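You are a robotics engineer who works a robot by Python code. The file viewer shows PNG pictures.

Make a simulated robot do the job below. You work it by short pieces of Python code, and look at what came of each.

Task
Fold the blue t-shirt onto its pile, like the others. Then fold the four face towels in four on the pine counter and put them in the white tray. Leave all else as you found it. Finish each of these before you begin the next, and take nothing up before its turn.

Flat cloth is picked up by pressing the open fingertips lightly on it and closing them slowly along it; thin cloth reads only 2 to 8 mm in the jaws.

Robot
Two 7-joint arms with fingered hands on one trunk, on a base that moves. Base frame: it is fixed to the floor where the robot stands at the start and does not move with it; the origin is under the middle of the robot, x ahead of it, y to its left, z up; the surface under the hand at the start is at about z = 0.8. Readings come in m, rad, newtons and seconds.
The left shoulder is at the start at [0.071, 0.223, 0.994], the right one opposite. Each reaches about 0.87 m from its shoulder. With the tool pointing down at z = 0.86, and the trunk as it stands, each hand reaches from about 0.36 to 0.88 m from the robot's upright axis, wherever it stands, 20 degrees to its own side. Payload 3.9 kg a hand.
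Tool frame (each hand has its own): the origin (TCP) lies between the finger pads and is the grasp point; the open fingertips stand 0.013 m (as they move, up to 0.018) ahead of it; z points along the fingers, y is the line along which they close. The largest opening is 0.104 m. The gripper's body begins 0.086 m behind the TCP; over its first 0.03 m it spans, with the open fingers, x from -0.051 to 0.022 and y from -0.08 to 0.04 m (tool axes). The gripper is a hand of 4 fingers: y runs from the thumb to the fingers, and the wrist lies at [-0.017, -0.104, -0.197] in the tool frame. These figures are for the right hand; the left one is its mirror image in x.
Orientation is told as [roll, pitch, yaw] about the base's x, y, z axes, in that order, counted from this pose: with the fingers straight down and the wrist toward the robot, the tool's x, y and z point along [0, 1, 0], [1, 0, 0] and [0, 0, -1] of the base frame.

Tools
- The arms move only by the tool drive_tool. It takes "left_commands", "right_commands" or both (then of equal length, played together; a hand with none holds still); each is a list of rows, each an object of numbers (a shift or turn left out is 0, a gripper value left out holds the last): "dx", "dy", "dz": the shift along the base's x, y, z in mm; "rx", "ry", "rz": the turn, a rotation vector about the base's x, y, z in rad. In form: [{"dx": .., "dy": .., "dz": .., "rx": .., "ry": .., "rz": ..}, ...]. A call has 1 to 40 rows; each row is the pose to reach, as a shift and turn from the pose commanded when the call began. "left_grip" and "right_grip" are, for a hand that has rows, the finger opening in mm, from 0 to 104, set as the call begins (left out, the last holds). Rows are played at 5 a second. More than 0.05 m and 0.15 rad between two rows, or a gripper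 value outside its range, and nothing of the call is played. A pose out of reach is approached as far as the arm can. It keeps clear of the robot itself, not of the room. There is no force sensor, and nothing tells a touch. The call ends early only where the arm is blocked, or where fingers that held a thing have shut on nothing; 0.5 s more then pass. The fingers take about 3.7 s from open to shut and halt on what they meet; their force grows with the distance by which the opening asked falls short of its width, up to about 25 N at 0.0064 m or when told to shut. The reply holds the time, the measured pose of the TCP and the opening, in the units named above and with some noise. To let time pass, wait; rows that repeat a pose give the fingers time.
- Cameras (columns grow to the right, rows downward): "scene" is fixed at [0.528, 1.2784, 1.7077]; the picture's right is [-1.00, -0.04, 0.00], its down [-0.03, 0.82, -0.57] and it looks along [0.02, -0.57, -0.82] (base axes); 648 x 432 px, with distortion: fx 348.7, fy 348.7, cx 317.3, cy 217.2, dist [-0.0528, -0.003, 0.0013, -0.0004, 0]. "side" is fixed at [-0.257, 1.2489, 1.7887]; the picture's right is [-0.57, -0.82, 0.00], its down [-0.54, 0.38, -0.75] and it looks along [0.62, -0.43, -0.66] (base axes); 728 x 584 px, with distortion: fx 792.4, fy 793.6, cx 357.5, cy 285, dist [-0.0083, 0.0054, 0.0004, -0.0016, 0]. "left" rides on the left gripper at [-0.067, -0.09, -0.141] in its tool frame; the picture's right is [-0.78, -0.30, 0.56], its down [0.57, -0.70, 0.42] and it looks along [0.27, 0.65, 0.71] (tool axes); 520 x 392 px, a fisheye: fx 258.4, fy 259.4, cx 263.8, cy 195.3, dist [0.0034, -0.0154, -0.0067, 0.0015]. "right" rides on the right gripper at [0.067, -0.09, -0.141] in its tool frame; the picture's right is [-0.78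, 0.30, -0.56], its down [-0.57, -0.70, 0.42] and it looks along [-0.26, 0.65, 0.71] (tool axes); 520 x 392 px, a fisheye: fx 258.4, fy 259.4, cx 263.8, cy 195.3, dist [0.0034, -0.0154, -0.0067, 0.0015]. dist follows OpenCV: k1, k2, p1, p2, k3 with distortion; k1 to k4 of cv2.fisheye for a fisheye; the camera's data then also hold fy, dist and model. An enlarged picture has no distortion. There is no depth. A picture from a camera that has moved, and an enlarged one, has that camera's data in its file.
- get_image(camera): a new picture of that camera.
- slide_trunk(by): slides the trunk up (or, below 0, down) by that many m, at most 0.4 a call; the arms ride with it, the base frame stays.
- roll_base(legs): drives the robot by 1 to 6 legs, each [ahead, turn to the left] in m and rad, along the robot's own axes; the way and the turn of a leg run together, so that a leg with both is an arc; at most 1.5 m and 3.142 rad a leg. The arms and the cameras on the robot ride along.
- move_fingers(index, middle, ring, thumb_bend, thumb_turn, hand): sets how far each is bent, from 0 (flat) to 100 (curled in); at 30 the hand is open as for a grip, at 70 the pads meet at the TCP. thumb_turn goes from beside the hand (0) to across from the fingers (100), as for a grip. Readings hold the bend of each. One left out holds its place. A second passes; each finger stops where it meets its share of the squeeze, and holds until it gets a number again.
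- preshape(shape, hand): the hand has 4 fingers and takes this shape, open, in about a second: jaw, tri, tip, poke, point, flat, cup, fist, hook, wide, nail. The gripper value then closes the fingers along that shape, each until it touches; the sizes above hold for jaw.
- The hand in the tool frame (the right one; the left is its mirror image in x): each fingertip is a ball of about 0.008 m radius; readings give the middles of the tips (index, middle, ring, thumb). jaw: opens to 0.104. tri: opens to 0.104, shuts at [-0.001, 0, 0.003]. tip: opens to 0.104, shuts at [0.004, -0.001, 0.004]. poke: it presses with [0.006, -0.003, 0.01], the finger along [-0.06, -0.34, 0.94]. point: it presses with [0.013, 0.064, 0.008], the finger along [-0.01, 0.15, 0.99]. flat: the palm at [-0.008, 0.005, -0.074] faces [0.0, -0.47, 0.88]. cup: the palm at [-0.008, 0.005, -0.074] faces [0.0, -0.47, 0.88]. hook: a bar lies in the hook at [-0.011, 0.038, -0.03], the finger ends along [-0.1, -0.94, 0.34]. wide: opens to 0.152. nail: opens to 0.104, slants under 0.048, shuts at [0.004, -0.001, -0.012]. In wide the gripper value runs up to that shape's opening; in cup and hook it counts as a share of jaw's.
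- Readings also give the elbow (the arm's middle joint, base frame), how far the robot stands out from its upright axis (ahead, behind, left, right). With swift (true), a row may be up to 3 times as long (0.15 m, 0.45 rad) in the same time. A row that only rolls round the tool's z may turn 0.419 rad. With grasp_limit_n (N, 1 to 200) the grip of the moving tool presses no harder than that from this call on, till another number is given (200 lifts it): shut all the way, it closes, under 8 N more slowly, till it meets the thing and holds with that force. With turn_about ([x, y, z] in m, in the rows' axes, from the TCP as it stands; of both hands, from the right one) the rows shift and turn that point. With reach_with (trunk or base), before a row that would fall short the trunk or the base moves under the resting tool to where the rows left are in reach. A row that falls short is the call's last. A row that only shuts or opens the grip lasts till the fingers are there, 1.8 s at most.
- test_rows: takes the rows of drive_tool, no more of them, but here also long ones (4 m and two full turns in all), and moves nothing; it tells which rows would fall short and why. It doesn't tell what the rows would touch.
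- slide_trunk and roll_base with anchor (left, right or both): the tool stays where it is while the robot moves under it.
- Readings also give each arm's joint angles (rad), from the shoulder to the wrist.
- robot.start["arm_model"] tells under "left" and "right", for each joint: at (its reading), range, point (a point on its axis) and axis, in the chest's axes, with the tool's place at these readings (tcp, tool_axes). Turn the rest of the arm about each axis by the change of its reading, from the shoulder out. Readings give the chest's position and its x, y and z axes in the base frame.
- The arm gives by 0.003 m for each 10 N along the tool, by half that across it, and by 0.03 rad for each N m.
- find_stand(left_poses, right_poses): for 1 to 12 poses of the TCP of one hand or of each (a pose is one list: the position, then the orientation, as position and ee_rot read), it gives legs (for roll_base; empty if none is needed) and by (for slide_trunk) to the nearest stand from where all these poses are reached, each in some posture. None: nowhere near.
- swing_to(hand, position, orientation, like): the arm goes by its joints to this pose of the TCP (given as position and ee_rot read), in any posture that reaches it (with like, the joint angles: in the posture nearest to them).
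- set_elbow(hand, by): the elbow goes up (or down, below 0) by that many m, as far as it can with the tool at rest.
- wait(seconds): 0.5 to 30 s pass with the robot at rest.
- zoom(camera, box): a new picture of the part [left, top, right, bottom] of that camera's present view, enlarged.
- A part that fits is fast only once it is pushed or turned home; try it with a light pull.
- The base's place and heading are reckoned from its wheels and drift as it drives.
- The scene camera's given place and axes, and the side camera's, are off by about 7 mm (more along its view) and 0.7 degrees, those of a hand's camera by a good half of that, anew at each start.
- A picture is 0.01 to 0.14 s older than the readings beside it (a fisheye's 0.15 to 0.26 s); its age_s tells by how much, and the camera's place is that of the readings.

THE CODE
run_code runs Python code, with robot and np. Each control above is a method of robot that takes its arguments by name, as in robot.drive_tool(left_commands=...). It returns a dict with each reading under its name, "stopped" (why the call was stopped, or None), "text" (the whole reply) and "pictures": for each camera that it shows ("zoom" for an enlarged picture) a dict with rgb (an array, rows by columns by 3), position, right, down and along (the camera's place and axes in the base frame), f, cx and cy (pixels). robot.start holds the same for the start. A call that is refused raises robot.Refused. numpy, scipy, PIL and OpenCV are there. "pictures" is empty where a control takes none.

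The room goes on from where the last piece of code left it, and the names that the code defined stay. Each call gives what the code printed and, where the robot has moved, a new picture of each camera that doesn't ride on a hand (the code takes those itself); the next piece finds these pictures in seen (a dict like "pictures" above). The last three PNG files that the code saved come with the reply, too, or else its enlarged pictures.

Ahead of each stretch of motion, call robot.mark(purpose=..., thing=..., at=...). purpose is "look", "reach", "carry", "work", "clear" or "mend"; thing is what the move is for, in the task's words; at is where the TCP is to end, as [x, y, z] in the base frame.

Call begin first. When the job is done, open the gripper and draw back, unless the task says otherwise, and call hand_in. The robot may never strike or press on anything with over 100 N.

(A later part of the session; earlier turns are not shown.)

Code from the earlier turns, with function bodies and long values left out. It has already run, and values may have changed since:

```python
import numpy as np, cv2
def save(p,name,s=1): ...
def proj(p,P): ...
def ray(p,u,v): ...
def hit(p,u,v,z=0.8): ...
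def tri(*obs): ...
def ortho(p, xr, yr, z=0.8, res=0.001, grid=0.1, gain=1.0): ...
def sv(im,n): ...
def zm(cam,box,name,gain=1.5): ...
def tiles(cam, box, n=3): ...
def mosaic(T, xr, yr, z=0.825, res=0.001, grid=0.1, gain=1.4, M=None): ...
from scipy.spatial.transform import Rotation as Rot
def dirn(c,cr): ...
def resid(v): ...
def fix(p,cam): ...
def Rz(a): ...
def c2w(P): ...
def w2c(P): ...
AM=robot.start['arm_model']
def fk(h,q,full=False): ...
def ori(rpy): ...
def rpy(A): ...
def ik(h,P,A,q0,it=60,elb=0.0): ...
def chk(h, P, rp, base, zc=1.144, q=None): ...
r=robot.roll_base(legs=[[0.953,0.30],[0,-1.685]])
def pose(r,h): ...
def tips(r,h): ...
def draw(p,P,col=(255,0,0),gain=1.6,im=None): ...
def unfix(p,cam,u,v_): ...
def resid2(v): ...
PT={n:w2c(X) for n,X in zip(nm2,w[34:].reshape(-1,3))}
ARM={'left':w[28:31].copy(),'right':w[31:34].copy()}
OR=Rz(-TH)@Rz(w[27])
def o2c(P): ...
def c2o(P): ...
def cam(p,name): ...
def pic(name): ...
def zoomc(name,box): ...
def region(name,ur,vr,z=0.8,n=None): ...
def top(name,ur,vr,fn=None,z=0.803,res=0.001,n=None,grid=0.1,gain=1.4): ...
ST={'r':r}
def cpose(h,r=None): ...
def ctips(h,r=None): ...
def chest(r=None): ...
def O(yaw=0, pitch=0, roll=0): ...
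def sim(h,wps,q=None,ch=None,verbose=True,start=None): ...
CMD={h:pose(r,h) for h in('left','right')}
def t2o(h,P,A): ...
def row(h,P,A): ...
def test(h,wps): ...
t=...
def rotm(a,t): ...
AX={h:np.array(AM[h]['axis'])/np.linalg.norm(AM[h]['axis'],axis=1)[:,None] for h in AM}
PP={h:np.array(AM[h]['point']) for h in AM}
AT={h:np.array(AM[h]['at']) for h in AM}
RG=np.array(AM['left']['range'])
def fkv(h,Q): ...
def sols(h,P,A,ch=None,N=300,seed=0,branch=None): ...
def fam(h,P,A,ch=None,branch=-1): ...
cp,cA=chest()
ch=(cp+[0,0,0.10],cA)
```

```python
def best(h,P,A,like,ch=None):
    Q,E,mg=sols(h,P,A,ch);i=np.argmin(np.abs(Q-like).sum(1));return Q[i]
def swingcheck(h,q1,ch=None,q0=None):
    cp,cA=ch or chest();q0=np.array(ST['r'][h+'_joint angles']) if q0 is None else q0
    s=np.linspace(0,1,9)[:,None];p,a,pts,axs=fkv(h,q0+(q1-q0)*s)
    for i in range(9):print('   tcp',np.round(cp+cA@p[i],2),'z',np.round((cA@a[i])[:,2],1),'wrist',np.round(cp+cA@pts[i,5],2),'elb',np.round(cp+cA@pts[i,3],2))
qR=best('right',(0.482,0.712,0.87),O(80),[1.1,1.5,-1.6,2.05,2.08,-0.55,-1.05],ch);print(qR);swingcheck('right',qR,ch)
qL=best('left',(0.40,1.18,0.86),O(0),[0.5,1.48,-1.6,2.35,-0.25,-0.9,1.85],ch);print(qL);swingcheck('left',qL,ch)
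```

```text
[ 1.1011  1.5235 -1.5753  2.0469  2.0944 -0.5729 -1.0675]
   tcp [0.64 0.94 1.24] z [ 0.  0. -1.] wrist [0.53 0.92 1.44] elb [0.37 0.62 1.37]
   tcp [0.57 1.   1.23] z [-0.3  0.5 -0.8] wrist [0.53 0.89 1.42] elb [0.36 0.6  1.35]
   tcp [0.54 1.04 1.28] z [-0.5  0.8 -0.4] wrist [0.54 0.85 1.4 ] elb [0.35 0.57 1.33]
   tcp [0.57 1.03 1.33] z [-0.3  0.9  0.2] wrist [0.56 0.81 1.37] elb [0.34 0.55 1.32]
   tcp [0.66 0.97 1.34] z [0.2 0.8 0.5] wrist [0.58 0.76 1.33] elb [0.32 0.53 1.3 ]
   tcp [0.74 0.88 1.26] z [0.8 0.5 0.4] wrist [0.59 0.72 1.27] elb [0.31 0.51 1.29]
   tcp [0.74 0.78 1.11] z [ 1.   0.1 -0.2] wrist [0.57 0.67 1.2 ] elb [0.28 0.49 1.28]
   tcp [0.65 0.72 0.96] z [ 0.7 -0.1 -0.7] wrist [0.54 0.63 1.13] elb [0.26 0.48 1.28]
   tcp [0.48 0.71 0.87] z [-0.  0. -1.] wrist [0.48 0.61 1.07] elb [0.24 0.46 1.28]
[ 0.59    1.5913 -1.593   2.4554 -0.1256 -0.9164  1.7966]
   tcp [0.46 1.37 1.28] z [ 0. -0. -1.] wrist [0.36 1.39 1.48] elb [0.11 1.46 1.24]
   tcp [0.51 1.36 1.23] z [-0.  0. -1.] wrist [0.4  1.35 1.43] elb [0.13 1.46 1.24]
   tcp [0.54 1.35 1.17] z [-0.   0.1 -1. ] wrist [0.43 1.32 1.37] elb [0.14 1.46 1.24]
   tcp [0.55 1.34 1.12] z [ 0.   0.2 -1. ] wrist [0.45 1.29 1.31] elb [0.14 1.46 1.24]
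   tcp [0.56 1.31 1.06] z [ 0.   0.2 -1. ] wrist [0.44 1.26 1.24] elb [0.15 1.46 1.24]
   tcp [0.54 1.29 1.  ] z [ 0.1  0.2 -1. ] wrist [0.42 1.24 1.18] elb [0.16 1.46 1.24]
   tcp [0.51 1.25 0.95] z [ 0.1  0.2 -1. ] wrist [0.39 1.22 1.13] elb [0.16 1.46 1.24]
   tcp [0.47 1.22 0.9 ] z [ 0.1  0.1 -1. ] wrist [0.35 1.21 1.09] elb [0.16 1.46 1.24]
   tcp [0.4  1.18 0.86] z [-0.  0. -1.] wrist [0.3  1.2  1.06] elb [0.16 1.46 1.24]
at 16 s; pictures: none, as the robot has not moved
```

```python
def upd(r):
    ST['r']=r
    if r.get('stopped'):print('STOPPED',r['stopped'])
    return r
def resync(hs=('left','right')):
    for h in hs:CMD[h]=pose(ST['r'],h)
def ccmd(h):
    P,A=CMD[h];return o2c(P)+OR@A@ARM[h]*[1,1,0],OR@A
def show(hs=('left','right'),tp=False):
    r=ST['r']
    for h in hs:
        P,A=cpose(h);Pc,Ac=ccmd(h)
        print(h,'t',r['t'],P,'err mm',np.round((P-Pc)*1000,1),'rot',np.round(Rot.from_matrix(A@Ac.T).as_rotvec(),3),'gap',r[h+'_finger_gap'],r[h+'_bend'],'q',r[h+'_joint angles'])
        if tp:print('    tips',r[h+'_fingertips'],'z',ctips(h)[:,2])
def mark(p,t,P):robot.mark(purpose=p,thing=t,at=[float(x) for x in c2o(P)])
def swing(h,P,A,like=None):
    Po,Ao=t2o(h,P,A);kw={} if like is None else {'like':[float(x) for x in like]}
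    r=upd(robot.swing_to(hand=h,position=[float(x) for x in Po],orientation=[float(x) for x in rpy(Ao)],**kw));CMD[h]=(Po,Ao)
    if r.get('stopped'):resync([h])
    return r
def trunk(by):
    r0_=ST['r'];r=upd(robot.slide_trunk(by=by))
    dz=r['chest position'][2]-r0_['chest position'][2]
    for h in CMD:CMD[h]=(CMD[h][0]+[0,0,dz],CMD[h][1])
    return r
mark('reach','blue t-shirt',(0.482,0.712,0.87))
trunk(0.10)
r=swing('right',(0.482,0.712,0.87),O(80),qR);print(r['text'])
mark('reach','blue t-shirt',(0.40,1.18,0.86))
r=swing('left',(0.40,1.18,0.86),O(0),qL);show()
```

```text
t: 23.0
left_position: [0.1945, 1.4342, 1.2846]
left_ee_rot: [-0.005, -0.003, 0.232]
left_finger_gap: 0.1037
left_shape: jaw
left_bend: [30.0, 30.0, 30.0, 30.0, 98.0]
left_fingertips: [[-0.0121, 0.059, 0.0031], [0.0108, 0.0596, 0.0044], [0.0349, 0.0603, -0.0005], [0.0002, -0.0596, 0.0007]]
left_joint angles: [0.049, 1.485, 0.712, 2.108, 1.56, -1.703, 0.501]
left_elbow: [-0.168, 1.4498, 1.2399]
right_position: [0.3509, 0.7933, 0.8698]
right_ee_rot: [-0.002, 0.002, 1.606]
right_finger_gap: 0.1037
right_shape: jaw
right_bend: [30.0, 30.0, 30.0, 30.0, 98.0]
right_fingertips: [[0.0121, 0.0581, 0.0033], [-0.0114, 0.06, 0.0039], [-0.0351, 0.0602, 0.0002], [-0.0001, -0.0595, 0.0002]]
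right_joint angles: [1.03, 1.522, -1.491, 2.042, 2.063, -0.599, -1.049]
right_elbow: [0.1568, 0.498, 1.2699]
trunk travel left (down, up): [-0.697, 0.243]
robot x, y, heading: [-0.146, 0.9259, 0.232]
stands out: [0.52, 0.24, 0.58, 0.56]
chest position: [-0.1468, 0.9284, 1.2433]
chest axes: [[0.9737, 0.2277, 0.0], [-0.2277, 0.9737, 0.0], [0.0, 0.0, 1.0]]
left t 27.0 [0.4001 1.1802 0.8596] err mm [ 0.1  0.2 -0.4] rot [ 0.002 -0.002  0.002] gap 0.1037 [30.0, 30.0, 30.0, 30.0, 98.0] q [0.541, 1.593, -1.538, 2.454, -0.117, -0.915, 1.778]
right t 27.0 [0.4826 0.7122 0.8699] err mm [ 0.6  0.2 -0.1] rot [-0.003 -0.004  0.001] gap 0.1037 [30.0, 30.0, 30.0, 30.0, 98.0] q [1.026, 1.522, -1.487, 2.042, 2.061, -0.599, -1.049]
at 27 s; pictures: scene, side
```

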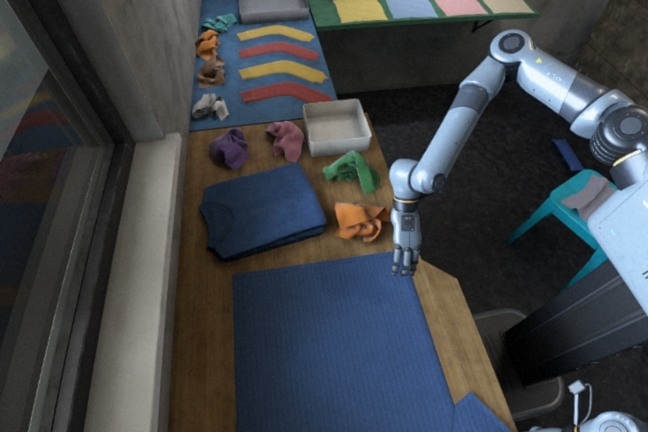

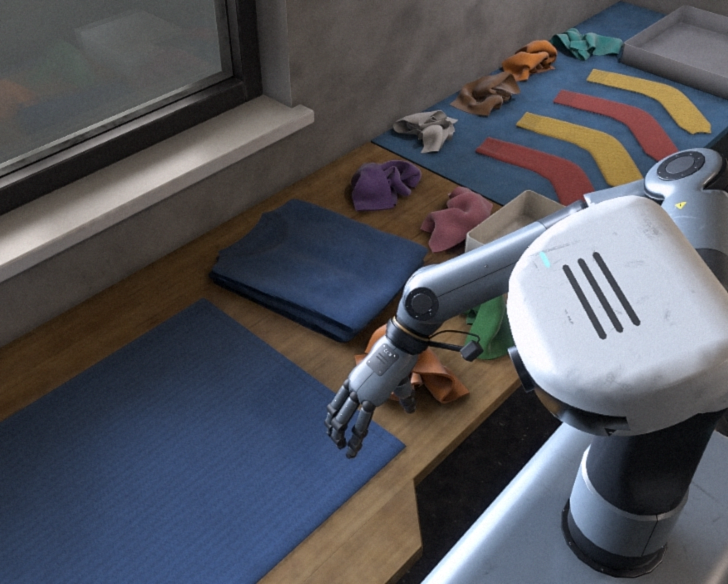

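```python
def interp(P0,A0,P1,A1,s):
    return P0+(P1-P0)*s,Rot.from_rotvec(Rot.from_matrix(A1@A0.T).as_rotvec()*s).as_matrix()@A0
def play(paths,gl=None,gr=None,**kw):
    # paths: {hand:[(P,A),...]} one entry per row, counter frame
    n=len(next(iter(paths.values())));r=None
    nch=int(np.ceil(n/40));cuts=np.linspace(0,n,nch+1).astype(int)
    for a,b in zip(cuts[:-1],cuts[1:]):
        k={h+'_commands':[row(h,P,A) for P,A in p[a:b]] for h,p in paths.items()}
        if gl is not None and a==0:k['left_grip']=float(gl)
        if gr is not None and a==0:k['right_grip']=float(gr)
        r=upd(robot.drive_tool(**k,**kw))
        for h,p in paths.items():CMD[h]=t2o(h,*p[b-1])
        short=[l for l in r['text'].split('\n') if 'short' in l or 'block' in l or 'back' in l]
        if r.get('stopped') or short:
            print(r['text']);resync(list(paths));return r
    return r
def rows(W,step=0.03,ang=0.12,nmin=1,ease=True):
    # W: {hand:[(P,A),...]} waypoints of equal count -> evenly timed rows
    K={h:[ccmd(h)]+[(np.array(P,float),A) for P,A in w_] for h,w_ in W.items()};m=len(next(iter(W.values())))
    d=[max(max(np.linalg.norm(k[i+1][0]-k[i][0])/step,np.linalg.norm(Rot.from_matrix(k[i+1][1]@k[i][1].T).as_rotvec())/ang) for k in K.values())+1e-6 for i in range(m)]
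    T=np.r_[0,np.cumsum(d)];n=max(nmin,int(np.ceil(T[-1]+(1.0 if ease and T[-1]>2 else 0))))
    wv=np.ones(n)
    if ease and n>3:wv[0]=wv[-1]=0.5
    ts=np.cumsum(wv)/wv.sum()*T[-1];out={h:[] for h in W}
    for t in ts:
        i=min(np.searchsorted(T,t,side='right')-1,m-1);s=min(1,(t-T[i])/d[i])
        for h in W:out[h].append(interp(*K[h][i],*K[h][i+1],s))
    return out
def move(L=None,R=None,gl=None,gr=None,step=0.03,ang=0.12,nmin=1,ease=True,**kw):
    W={}
    if L is not None:W['left']=L
    if R is not None:W['right']=R
    return play(rows(W,step,ang,nmin,ease),gl,gr,**kw)
def handview(h,fn=None,box=None,marks=None):
    z=zoomc(h,box or ([150,90,410,350] if h=='left' else [110,90,370,350]))
    im=draw(z,ctips(h),gain=1.7)
    if marks is not None:draw(z,np.array(marks,float),(0,255,0),im=im)
    if fn:sv(im,fn)
    return z,im
mark('reach','blue t-shirt',(0.482,0.712,0.82))
r=upd(robot.preshape(shape='tip',hand='right'));show(tp=True)
move(L=[((0.39,1.178,0.835),O(0))],R=[((0.482,0.712,0.835),O(85))],gl=44,gr=50,nmin=9);show(tp=True)
a=handview('left',marks=[PT['tipN'],PT['slv'],PT['pit']])[1];b=handview('right',marks=[PT['hemN']])[1]
sv(np.hstack([a,b]),'a.png')
```

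```text
left t 27.9 [0.4004 1.1799 0.8599] err mm [ 0.4 -0.1 -0.1] rot [ 0.002 -0.002 -0.   ] gap 0.1037 [30.0, 30.0, 30.0, 30.0, 98.0] q [0.541, 1.592, -1.536, 2.456, -0.115, -0.916, 1.777]
    tips [[-0.0121, 0.059, 0.0031], [0.0108, 0.0596, 0.0044], [0.0349, 0.0603, -0.0005], [0.0002, -0.0596, 0.0007]] z [0.8569 0.8556 0.8606 0.8591]
right t 27.9 [0.4826 0.7122 0.8698] err mm [ 0.6  0.2 -0.2] rot [-0.003 -0.004  0.001] gap 0.0982 [32.0, 92.0, 92.0, 30.0, 98.0] q [1.026, 1.522, -1.487, 2.042, 2.061, -0.599, -1.049]
    tips [[0.0119, 0.0573, 0.0035], [-0.0107, -0.0032, -0.0437], [-0.0296, -0.007, -0.0482], [-0.0001, -0.0595, 0.0002]] z [0.8661 0.9135 0.9181 0.8697]
left t 30.1 [0.3896 1.1783 0.8349] err mm [-0.4  0.3 -0.1] rot [ 0.002 -0.002  0.002] gap 0.0435 [53.0, 53.0, 53.0, 53.0, 100.0] q [0.485, 1.536, -1.552, 2.398, -0.202, -0.92, 1.815]
    tips [[-0.0089, 0.0291, 0.0043], [0.0106, 0.0309, 0.0034], [0.0314, 0.0296, -0.0006], [0.0008, -0.0322, 0.0032]] z [0.8306 0.8316 0.8356 0.8316]
right t 30.1 [0.4818 0.7123 0.8345] err mm [-0.2  0.3 -0.5] rot [-0.002  0.     0.   ] gap 0.0492 [51.0, 93.0, 95.0, 52.0, 100.0] q [0.962, 1.428, -1.468, 1.937, 2.089, -0.632, -1.192]
    tips [[0.01, 0.0321, 0.0034], [-0.0109, -0.004, -0.0451], [-0.0308, -0.007, -0.0537], [-0.0003, -0.0332, 0.0033]] z [0.831  0.8796 0.8882 0.8313]
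at 30 s; pictures: scene, side, a.png
```

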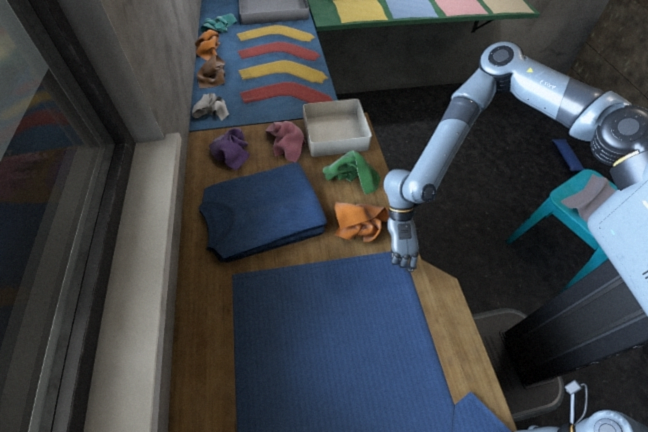

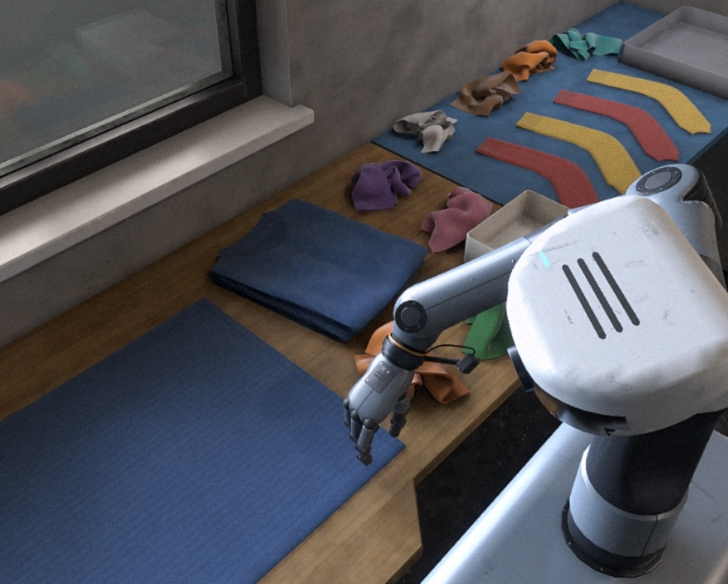

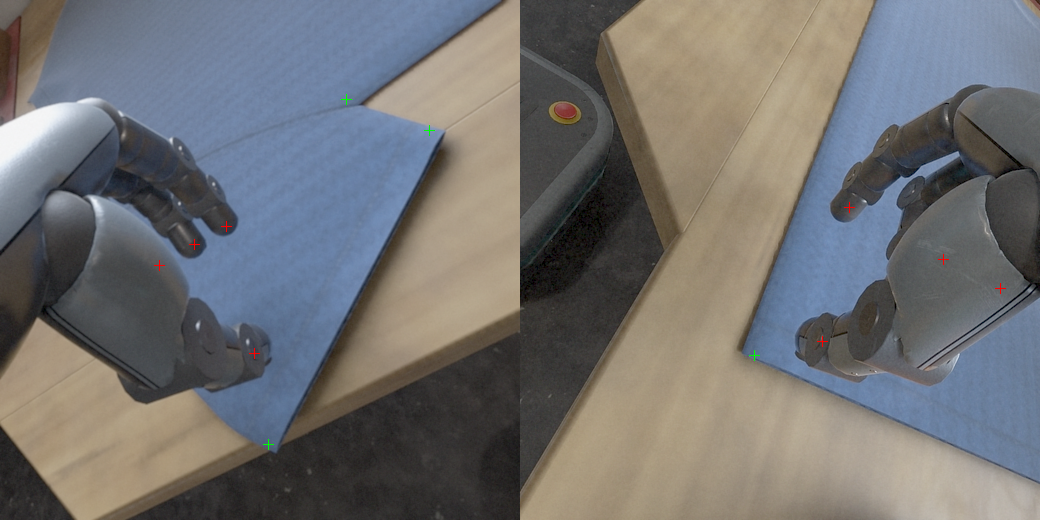

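```python
def touch(hs,zmin,dz=0.002,thr=0.0009,zfast=None):
    done={h:False for h in hs}
    while not all(done.values()):
        paths={}
        for h in hs:
            if not done[h]:
                P,A=ccmd(h);paths[h]=[(P-[0,0,dz],A)]
        play(paths)
        for h in paths:
            e=cpose(h)[0][2]-ccmd(h)[0][2]
            print(h,'cmd %.4f err %.1f'%(ccmd(h)[0][2],e*1000),ST['r'][h+'_bend'],ST['r'][h+'_finger_gap'],np.array(ST['r'][h+'_fingertips'])[:,2],'t',ST['r']['t'])
            if e>thr or ccmd(h)[0][2]<=zmin+1e-4:done[h]=True
move(L=[((0.39,1.176,0.818),O(0))],R=[((0.482,0.715,0.818),O(85))],step=0.008);show(tp=True)
touch(['left','right'],0.808)
a=handview('left')[1];b=handview('right')[1]
sv(np.hstack([a,b]),'a.png')
```

```text
left t 31.4 [0.3901 1.176  0.818 ] err mm [0.1 0.  0. ] rot [ 0.002 -0.002  0.002] gap 0.0435 [53.0, 53.0, 53.0, 53.0, 100.0] q [0.466, 1.484, -1.553, 2.344, -0.23, -0.92, 1.826]
    tips [[-0.0089, 0.0291, 0.0043], [0.0106, 0.0309, 0.0034], [0.0314, 0.0296, -0.0006], [0.0008, -0.0322, 0.0032]] z [0.8137 0.8147 0.8187 0.8147]
right t 31.4 [0.4819 0.7146 0.8175] err mm [-0.1 -0.4 -0.5] rot [-0.002 -0.002  0.   ] gap 0.0494 [51.0, 93.0, 95.0, 52.0, 100.0] q [0.937, 1.388, -1.471, 1.902, 2.073, -0.613, -1.203]
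    tips [[0.01, 0.0321, 0.0034], [-0.0109, -0.004, -0.0451], [-0.0308, -0.007, -0.0537], [-0.0003, -0.0332, 0.0033]] z [0.814  0.8626 0.8713 0.8143]
left cmd 0.8160 err -0.4 [53.0, 53.0, 53.0, 53.0, 100.0] 0.0435 [ 0.0043  0.0034 -0.0006  0.0032] t 31.9
right cmd 0.8160 err 0.4 [51.0, 93.0, 95.0, 51.0, 100.0] 0.0496 [ 0.0034 -0.0451 -0.0537  0.003 ] t 31.9
left cmd 0.8140 err 0.0 [53.0, 53.0, 53.0, 53.0, 100.0] 0.0435 [ 0.0043  0.0034 -0.0006  0.0032] t 32.5
right cmd 0.8140 err 1.9 [51.0, 93.0, 95.0, 51.0, 100.0] 0.05 [ 0.0034 -0.0451 -0.0537  0.003 ] t 32.5
left cmd 0.8120 err 0.0 [53.0, 53.0, 53.0, 53.0, 100.0] 0.0435 [ 0.0043  0.0034 -0.0006  0.0032] t 33.2
left cmd 0.8100 err 0.9 [53.0, 53.0, 53.0, 53.0, 100.0] 0.0437 [ 0.0043  0.0041 -0.0006  0.0032] t 34.0
at 34 s; pictures: scene, side, a.png
```

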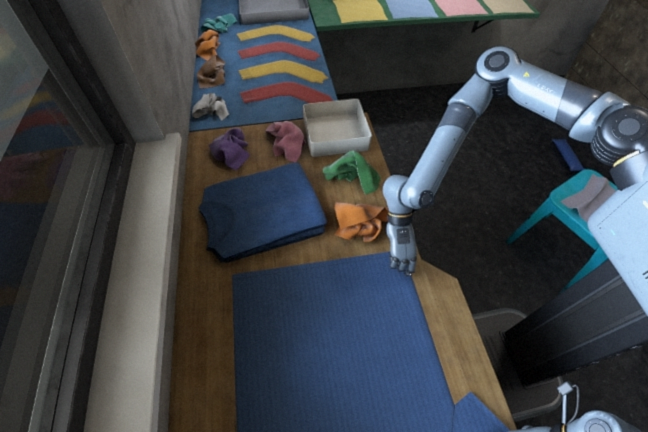

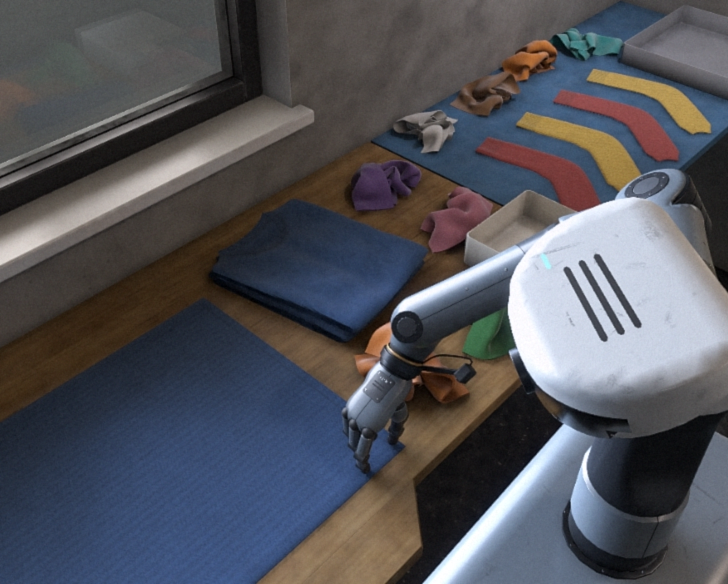

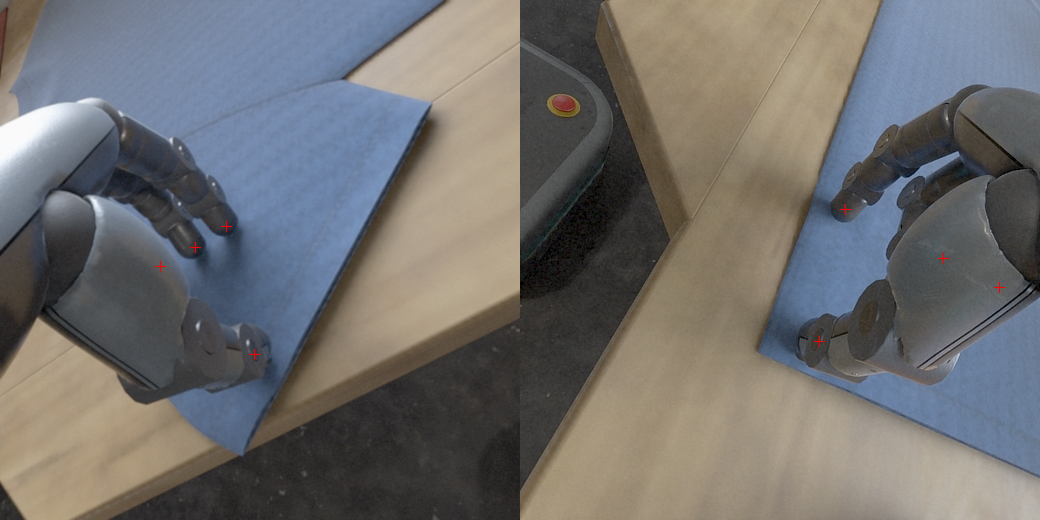

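```python
mark('reach','blue t-shirt',(0.484,0.739,0.8145))
PL,AL=ccmd('left');PR,AR=ccmd('right')
PL1=PL+0.021*AL[:,1];PL1[2]=0.8095;PR1=PR+0.023*AR[:,1];PR1[2]=0.8145
play({'left':[(PL+(PL1-PL)*min(1,(i+1)/8),AL) for i in range(11)],'right':[(PR+(PR1-PR)*min(1,(i+1)/9),AR) for i in range(11)]},gl=0,gr=0)
show(tp=True)
a=handview('left')[1];b=handview('right')[1]
sv(np.hstack([a,b]),'a.png')
z=zoomc('side',[310,390,440,495]);sv(draw(z,ctips('right')),'b.png')
```

```text
left t 36.7 [0.4108 1.1754 0.8114] err mm [-0.2 -0.6  1.9] rot [ 0.002 -0.002  0.002] gap 0.0 [70.0, 71.0, 72.0, 69.0, 100.0] q [0.494, 1.44, -1.532, 2.288, -0.171, -0.902, 1.796]
    tips [[-0.0076, 0.0011, 0.0043], [0.0106, 0.0022, 0.0039], [0.0287, 0.0004, 0.0017], [0.0008, -0.0115, 0.0041]] z [0.8071 0.8075 0.8098 0.8073]
right t 36.7 [0.4837 0.7375 0.8156] err mm [-0.3 -0.4  1.1] rot [-0.002 -0.002 -0.002] gap 0.0 [71.0, 96.0, 98.0, 67.0, 100.0] q [0.995, 1.347, -1.536, 1.92, 2.026, -0.565, -1.121]
    tips [[0.0068, -0.0005, 0.0034], [-0.0109, -0.003, -0.0495], [-0.0296, -0.0067, -0.0575], [-0.0033, -0.0112, 0.0018]] z [0.8122 0.8651 0.8732 0.8138]
at 38 s; pictures: scene, side, a.png, b.png
```

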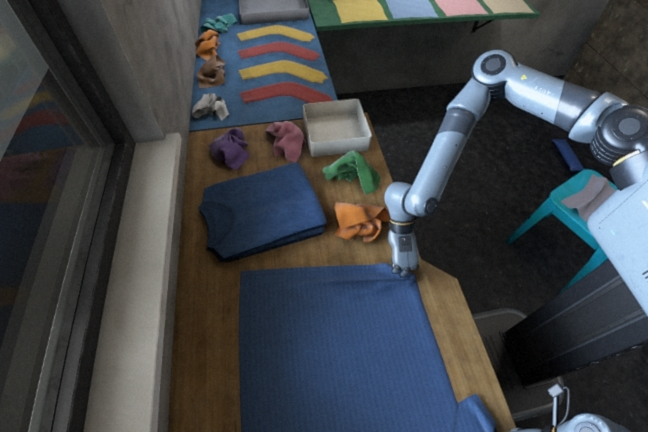

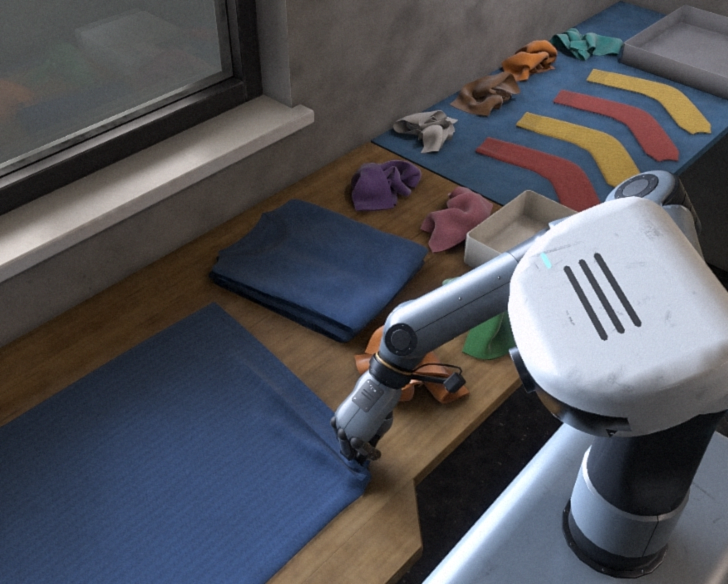

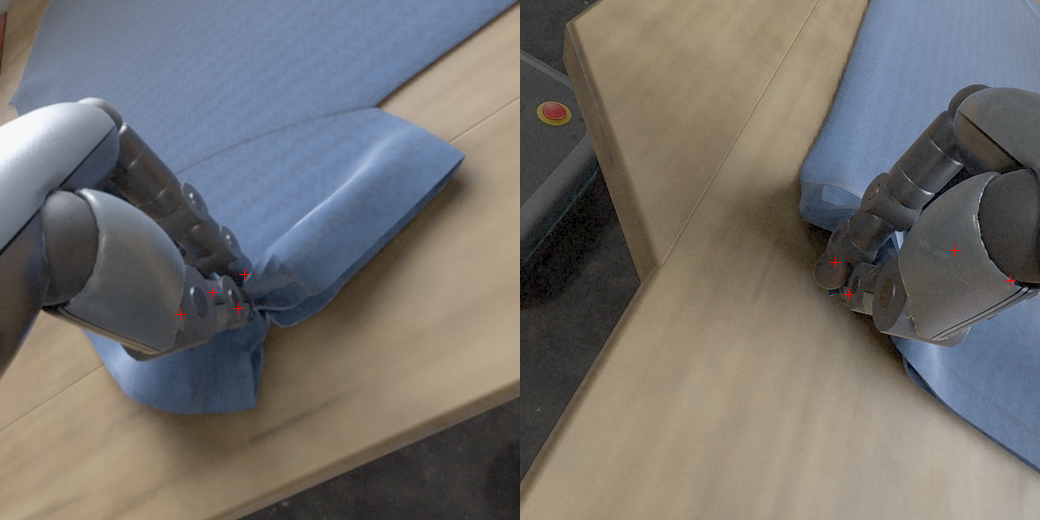

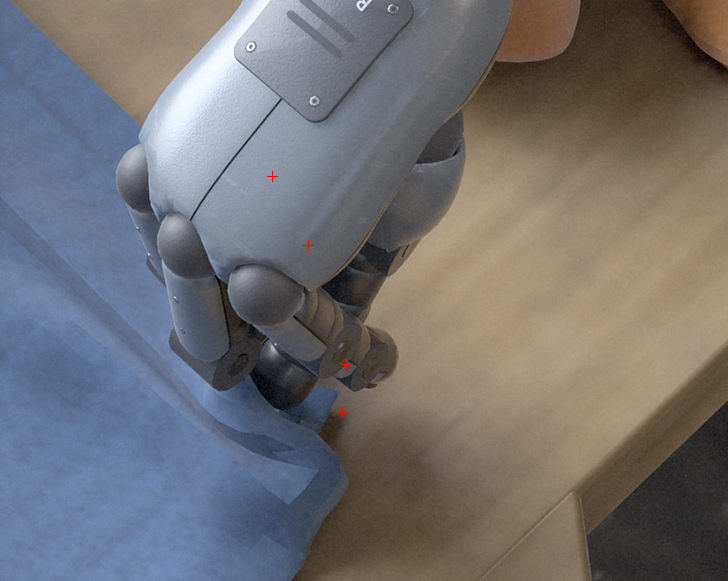

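```python
z=zoomc('scene',[350,230,458,302]);a=draw(z,ctips('right'))
z=zoomc('right',[190,170,300,280]);b=draw(z,ctips('right'),gain=2)
z=zoomc('left',[220,190,330,300]);c=draw(z,ctips('left'),gain=2)
sv(a,'a.png');sv(np.hstack([c,b]),'b.png')
im,T=top('scene',(0.3,1.15),(0.5,1.25),'o1.png')
```

```text
at 38 s; pictures: a.png, b.png, o1.png
```

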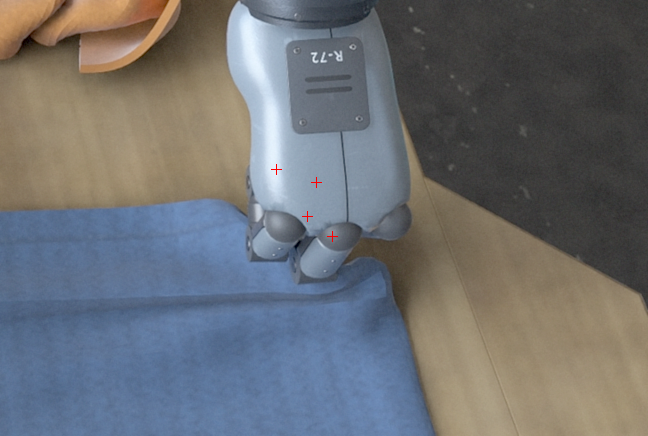

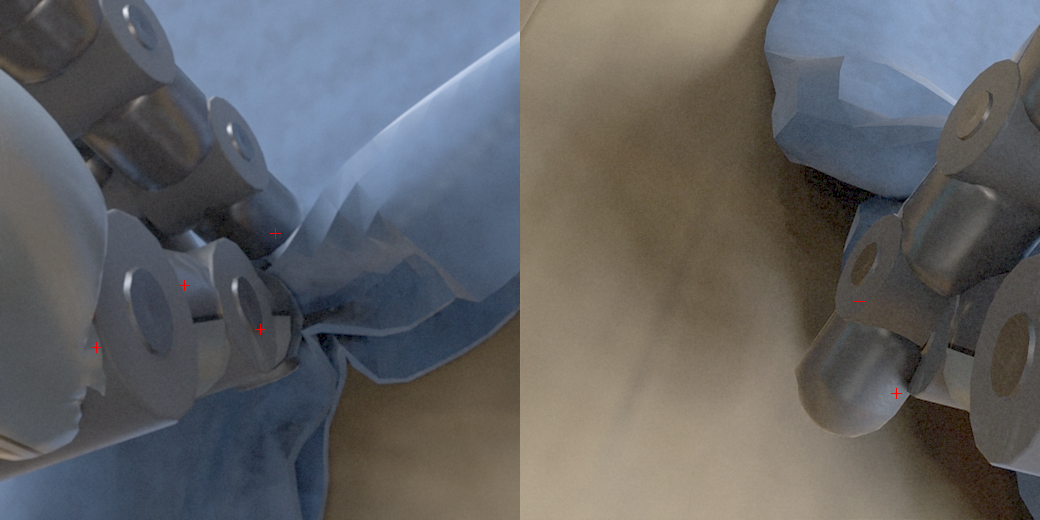

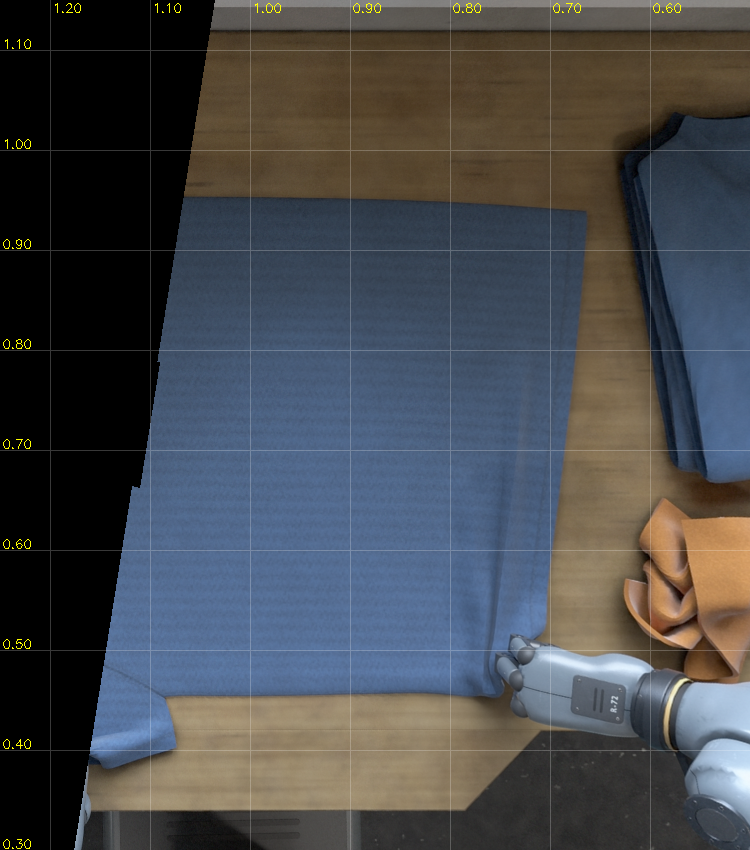

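```python
mark('mend','blue t-shirt',(0.482,0.712,0.835))
PR,AR=ccmd('right');PR1=PR-0.027*AR[:,1]+[0.004,0,0.0003]
play({'right':[(PR+(PR1-PR)*min(1,(i+1)/9),AR) for i in range(10)]},gr=50);show(['right'],True)
move(R=[(PR1+[0,0,0.022],AR)],step=0.012)
upd(robot.preshape(shape='jaw',hand='right'));show(tp=True)
a=handview('left')[1];b=handview('right')[1]
sv(np.hstack([a,b]),'a.png')
im,T=top('scene',(0.3,1.15),(0.5,1.25),'o1.png')
im,T=top('right',(0.35,0.7),(0.6,1.0),'o2.png',res=0.0005,grid=0.02)
```

```text
right t 40.1 [0.4858 0.711  0.8156] err mm [0.2 0.  0.8] rot [ 0.001 -0.002  0.   ] gap 0.0503 [51.0, 93.0, 95.0, 50.0, 100.0] q [0.948, 1.379, -1.482, 1.874, 2.107, -0.62, -1.234]
    tips [[0.0101, 0.0305, 0.0045], [-0.0107, -0.0037, -0.0462], [-0.0298, -0.0064, -0.054], [-0.0001, -0.034, 0.003]] z [0.8111 0.8618 0.8697 0.8126]
left t 41.7 [0.411  1.1756 0.8113] err mm [-0.  -0.4  1.8] rot [ 0.002 -0.002  0.002] gap 0.0 [70.0, 71.0, 72.0, 69.0, 100.0] q [0.494, 1.44, -1.532, 2.288, -0.171, -0.902, 1.796]
    tips [[-0.0076, 0.0011, 0.0043], [0.0106, 0.0022, 0.0039], [0.0287, 0.0004, 0.0017], [0.0008, -0.0115, 0.0041]] z [0.807  0.8074 0.8097 0.8072]
right t 41.7 [0.4856 0.7106 0.8363] err mm [-0.  -0.4 -0.5] rot [-0.    -0.002  0.   ] gap 0.0992 [32.0, 34.0, 36.0, 30.0, 98.0] q [0.97, 1.424, -1.468, 1.923, 2.101, -0.642, -1.199]
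    tips [[0.0118, 0.0583, 0.0031], [-0.0109, 0.0543, 0.0046], [-0.0346, 0.0517, 0.0019], [-0.0003, -0.0602, 0.0008]] z [0.8332 0.8317 0.8345 0.8355]
at 43 s; pictures: scene, side, a.png, o1.png, o2.png
```

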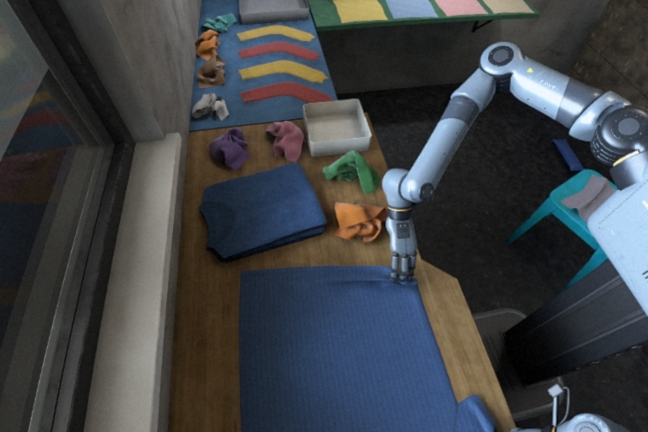

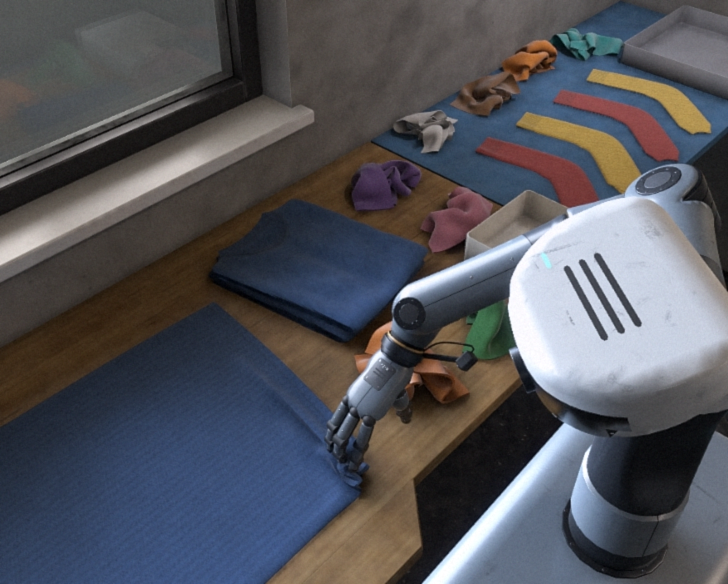

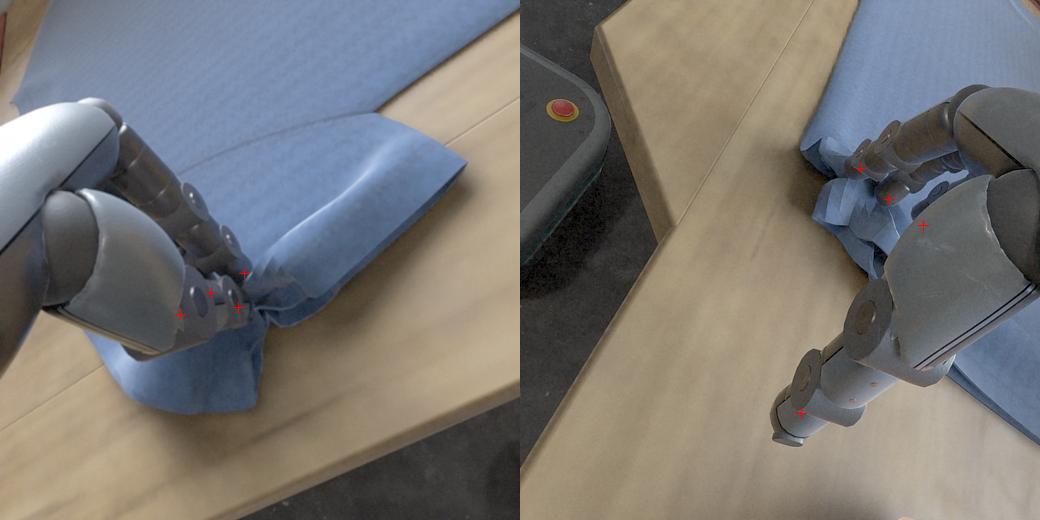

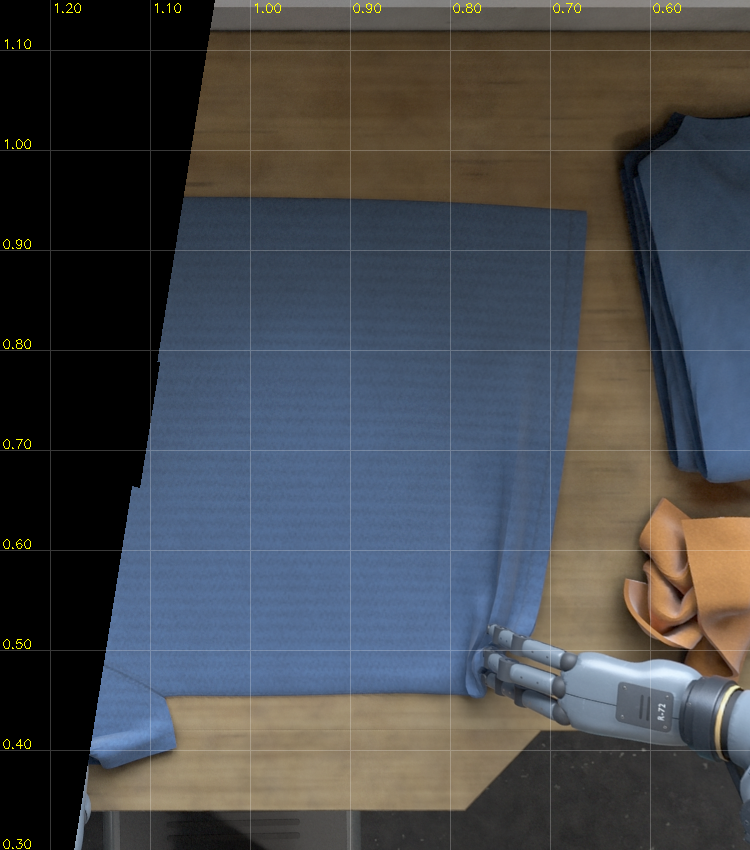

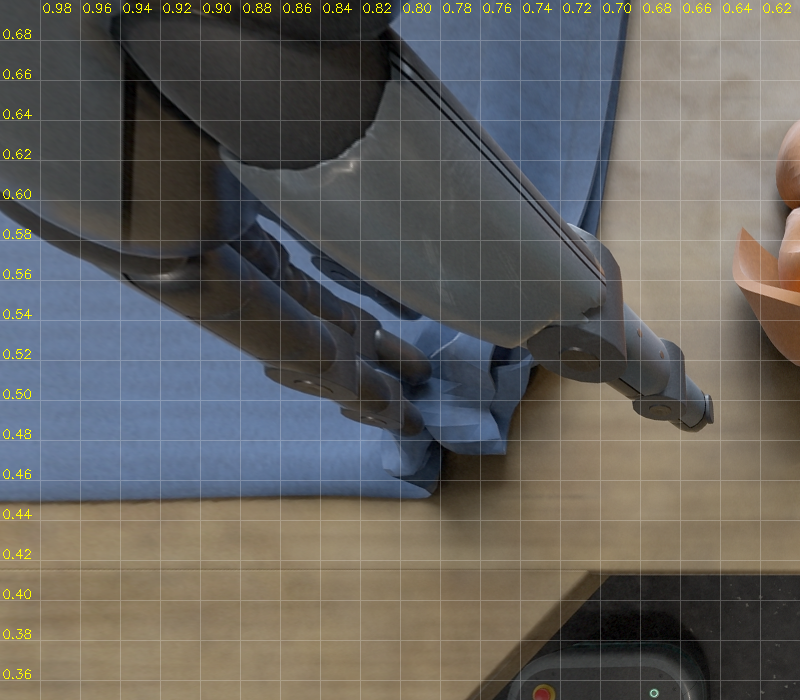

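```python
z=zoomc('right',[225,140,315,240]);b=draw(z,ctips('right'),gain=2);zR=z
z=zoomc('side',[300,410,421,507]);c=draw(z,ctips('right'),gain=2);zD=z
sv(cv2.resize(b,None,fx=1.6,fy=1.6,interpolation=cv2.INTER_CUBIC),'a.png');sv(c,'b.png')
```

```text
at 43 s; pictures: a.png, b.png
```

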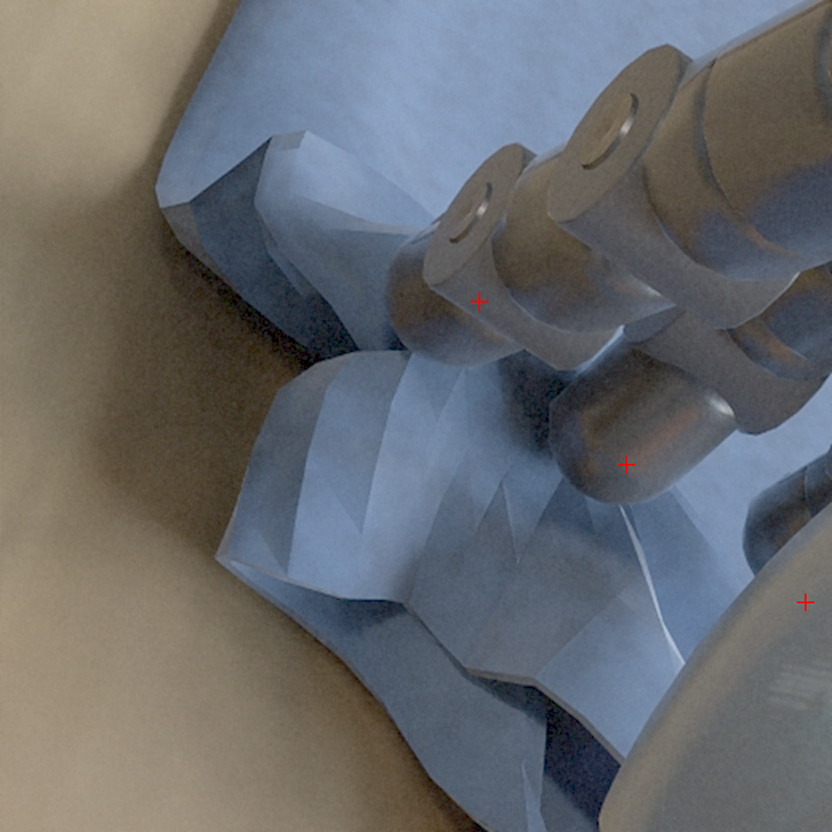

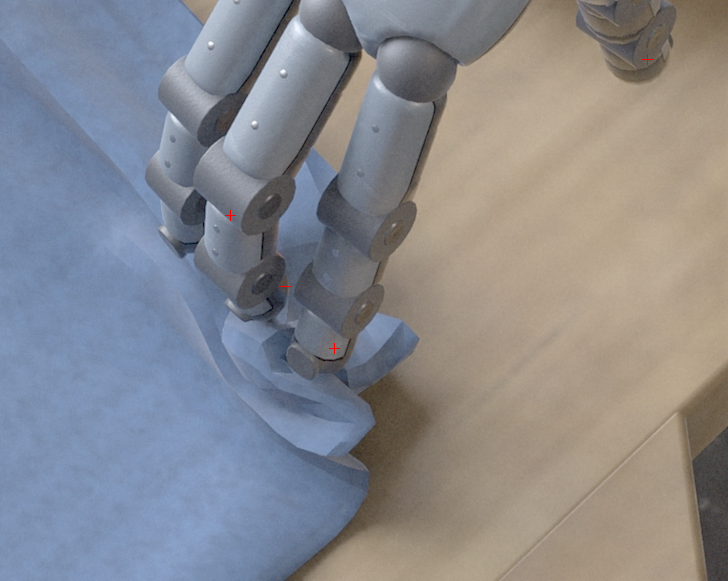

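```python
mark('mend','blue t-shirt',(0.490,0.757,0.8145))
PR,AR=ccmd('right');P1=np.array([0.490,0.747,0.838])
play({'right':[(PR+(P1-PR)*(i+1)/12,AR) for i in range(12)]+[(P1-[0,0,d],AR) for d in(0.008,0.016,0.021,0.0238)]},gr=34);show(['right'],True)
b=handview('right')[1]
z=zoomc('side',[300,410,421,507]);sv(draw(z,ctips('right'),gain=2),'b.png');sv(b,'a.png')
```

```text
right t 46.2 [0.4904 0.7478 0.819 ] err mm [0.4 0.8 4.8] rot [ 0.004 -0.006  0.   ] gap 0.035 [58.0, 58.0, 57.0, 56.0, 100.0] q [0.991, 1.321, -1.518, 1.906, 2.012, -0.569, -1.101]
    tips [[0.009, 0.0244, 0.004], [-0.0111, 0.0248, 0.0032], [-0.0319, 0.025, 0.0025], [-0.0002, -0.0257, 0.0028]] z [0.8151 0.816  0.8168 0.8161]
at 46 s; pictures: scene, side, b.png, a.png
```

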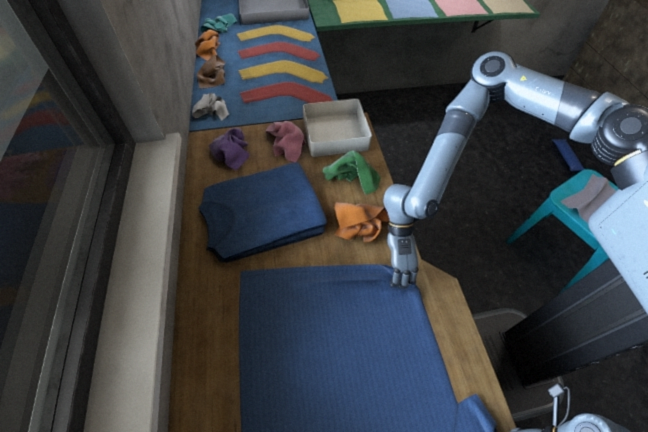

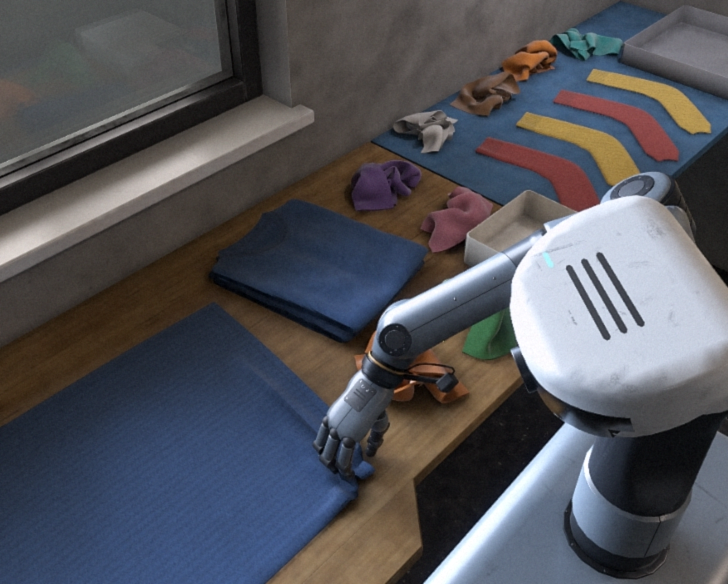

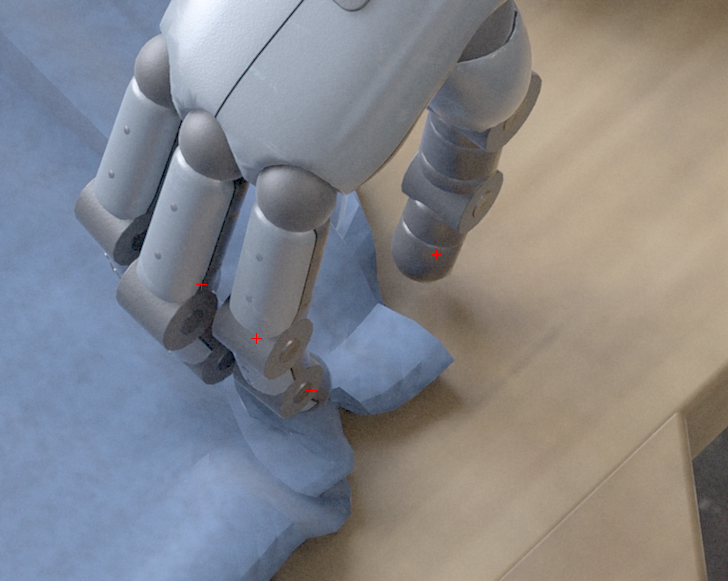

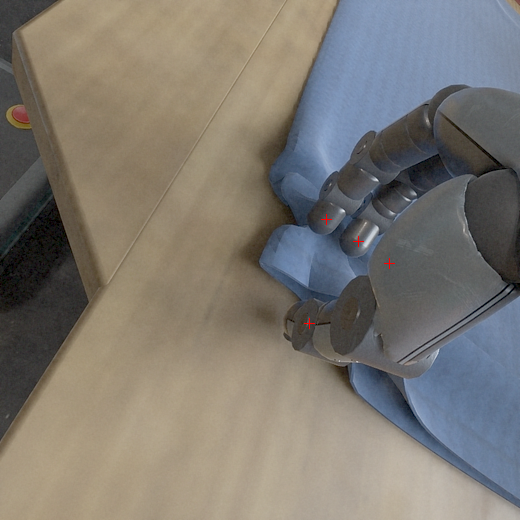

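```python
PR,AR=ccmd('right');P1=np.array([0.490,0.753,0.8155])
play({'right':[(PR+(P1-PR)*min(1,(i+1)/5),AR) for i in range(9)]},gr=0);show(['right'],True)
b=handview('right',box=[170,130,330,290])[1]
move(R=[((0.488,0.745,0.83),AR),((0.478,0.70,0.835),AR)],step=0.012);show(['right'],True)
b2=handview('right')[1]
z=zoomc('side',[290,370,450,510]);sv(draw(z,ctips('right'),gain=2),'b.png');sv(np.hstack([b,b2]),'a.png')
im,T=top('scene',(0.3,1.15),(0.5,1.25),'o1.png')
```

```text
right t 48.6 [0.4899 0.7532 0.8168] err mm [-0.1  0.2  1.3] rot [-0.    -0.004 -0.002] gap 0.0 [71.0, 72.0, 72.0, 71.0, 100.0] q [1.0, 1.309, -1.532, 1.915, 1.981, -0.557, -1.065]
    tips [[0.0074, -0.0017, 0.003], [-0.0109, 0.0033, 0.002], [-0.0294, 0.0007, -0.0002], [-0.0043, -0.0048, 0.0019]] z [0.8138 0.8148 0.8171 0.8149]
right t 50.7 [0.4783 0.6991 0.8351] err mm [ 0.3 -0.9  0.1] rot [-0.    -0.002 -0.002] gap 0.0 [71.0, 71.0, 71.0, 71.0, 100.0] q [0.935, 1.452, -1.447, 1.93, 2.115, -0.648, -1.237]
    tips [[0.0069, 0.0036, 0.0039], [-0.0106, 0.0055, 0.0029], [-0.0298, 0.0034, 0.0], [-0.0012, -0.0062, 0.0022]] z [0.8312 0.8322 0.8352 0.8329]
at 51 s; pictures: scene, side, b.png, a.png, o1.png
```

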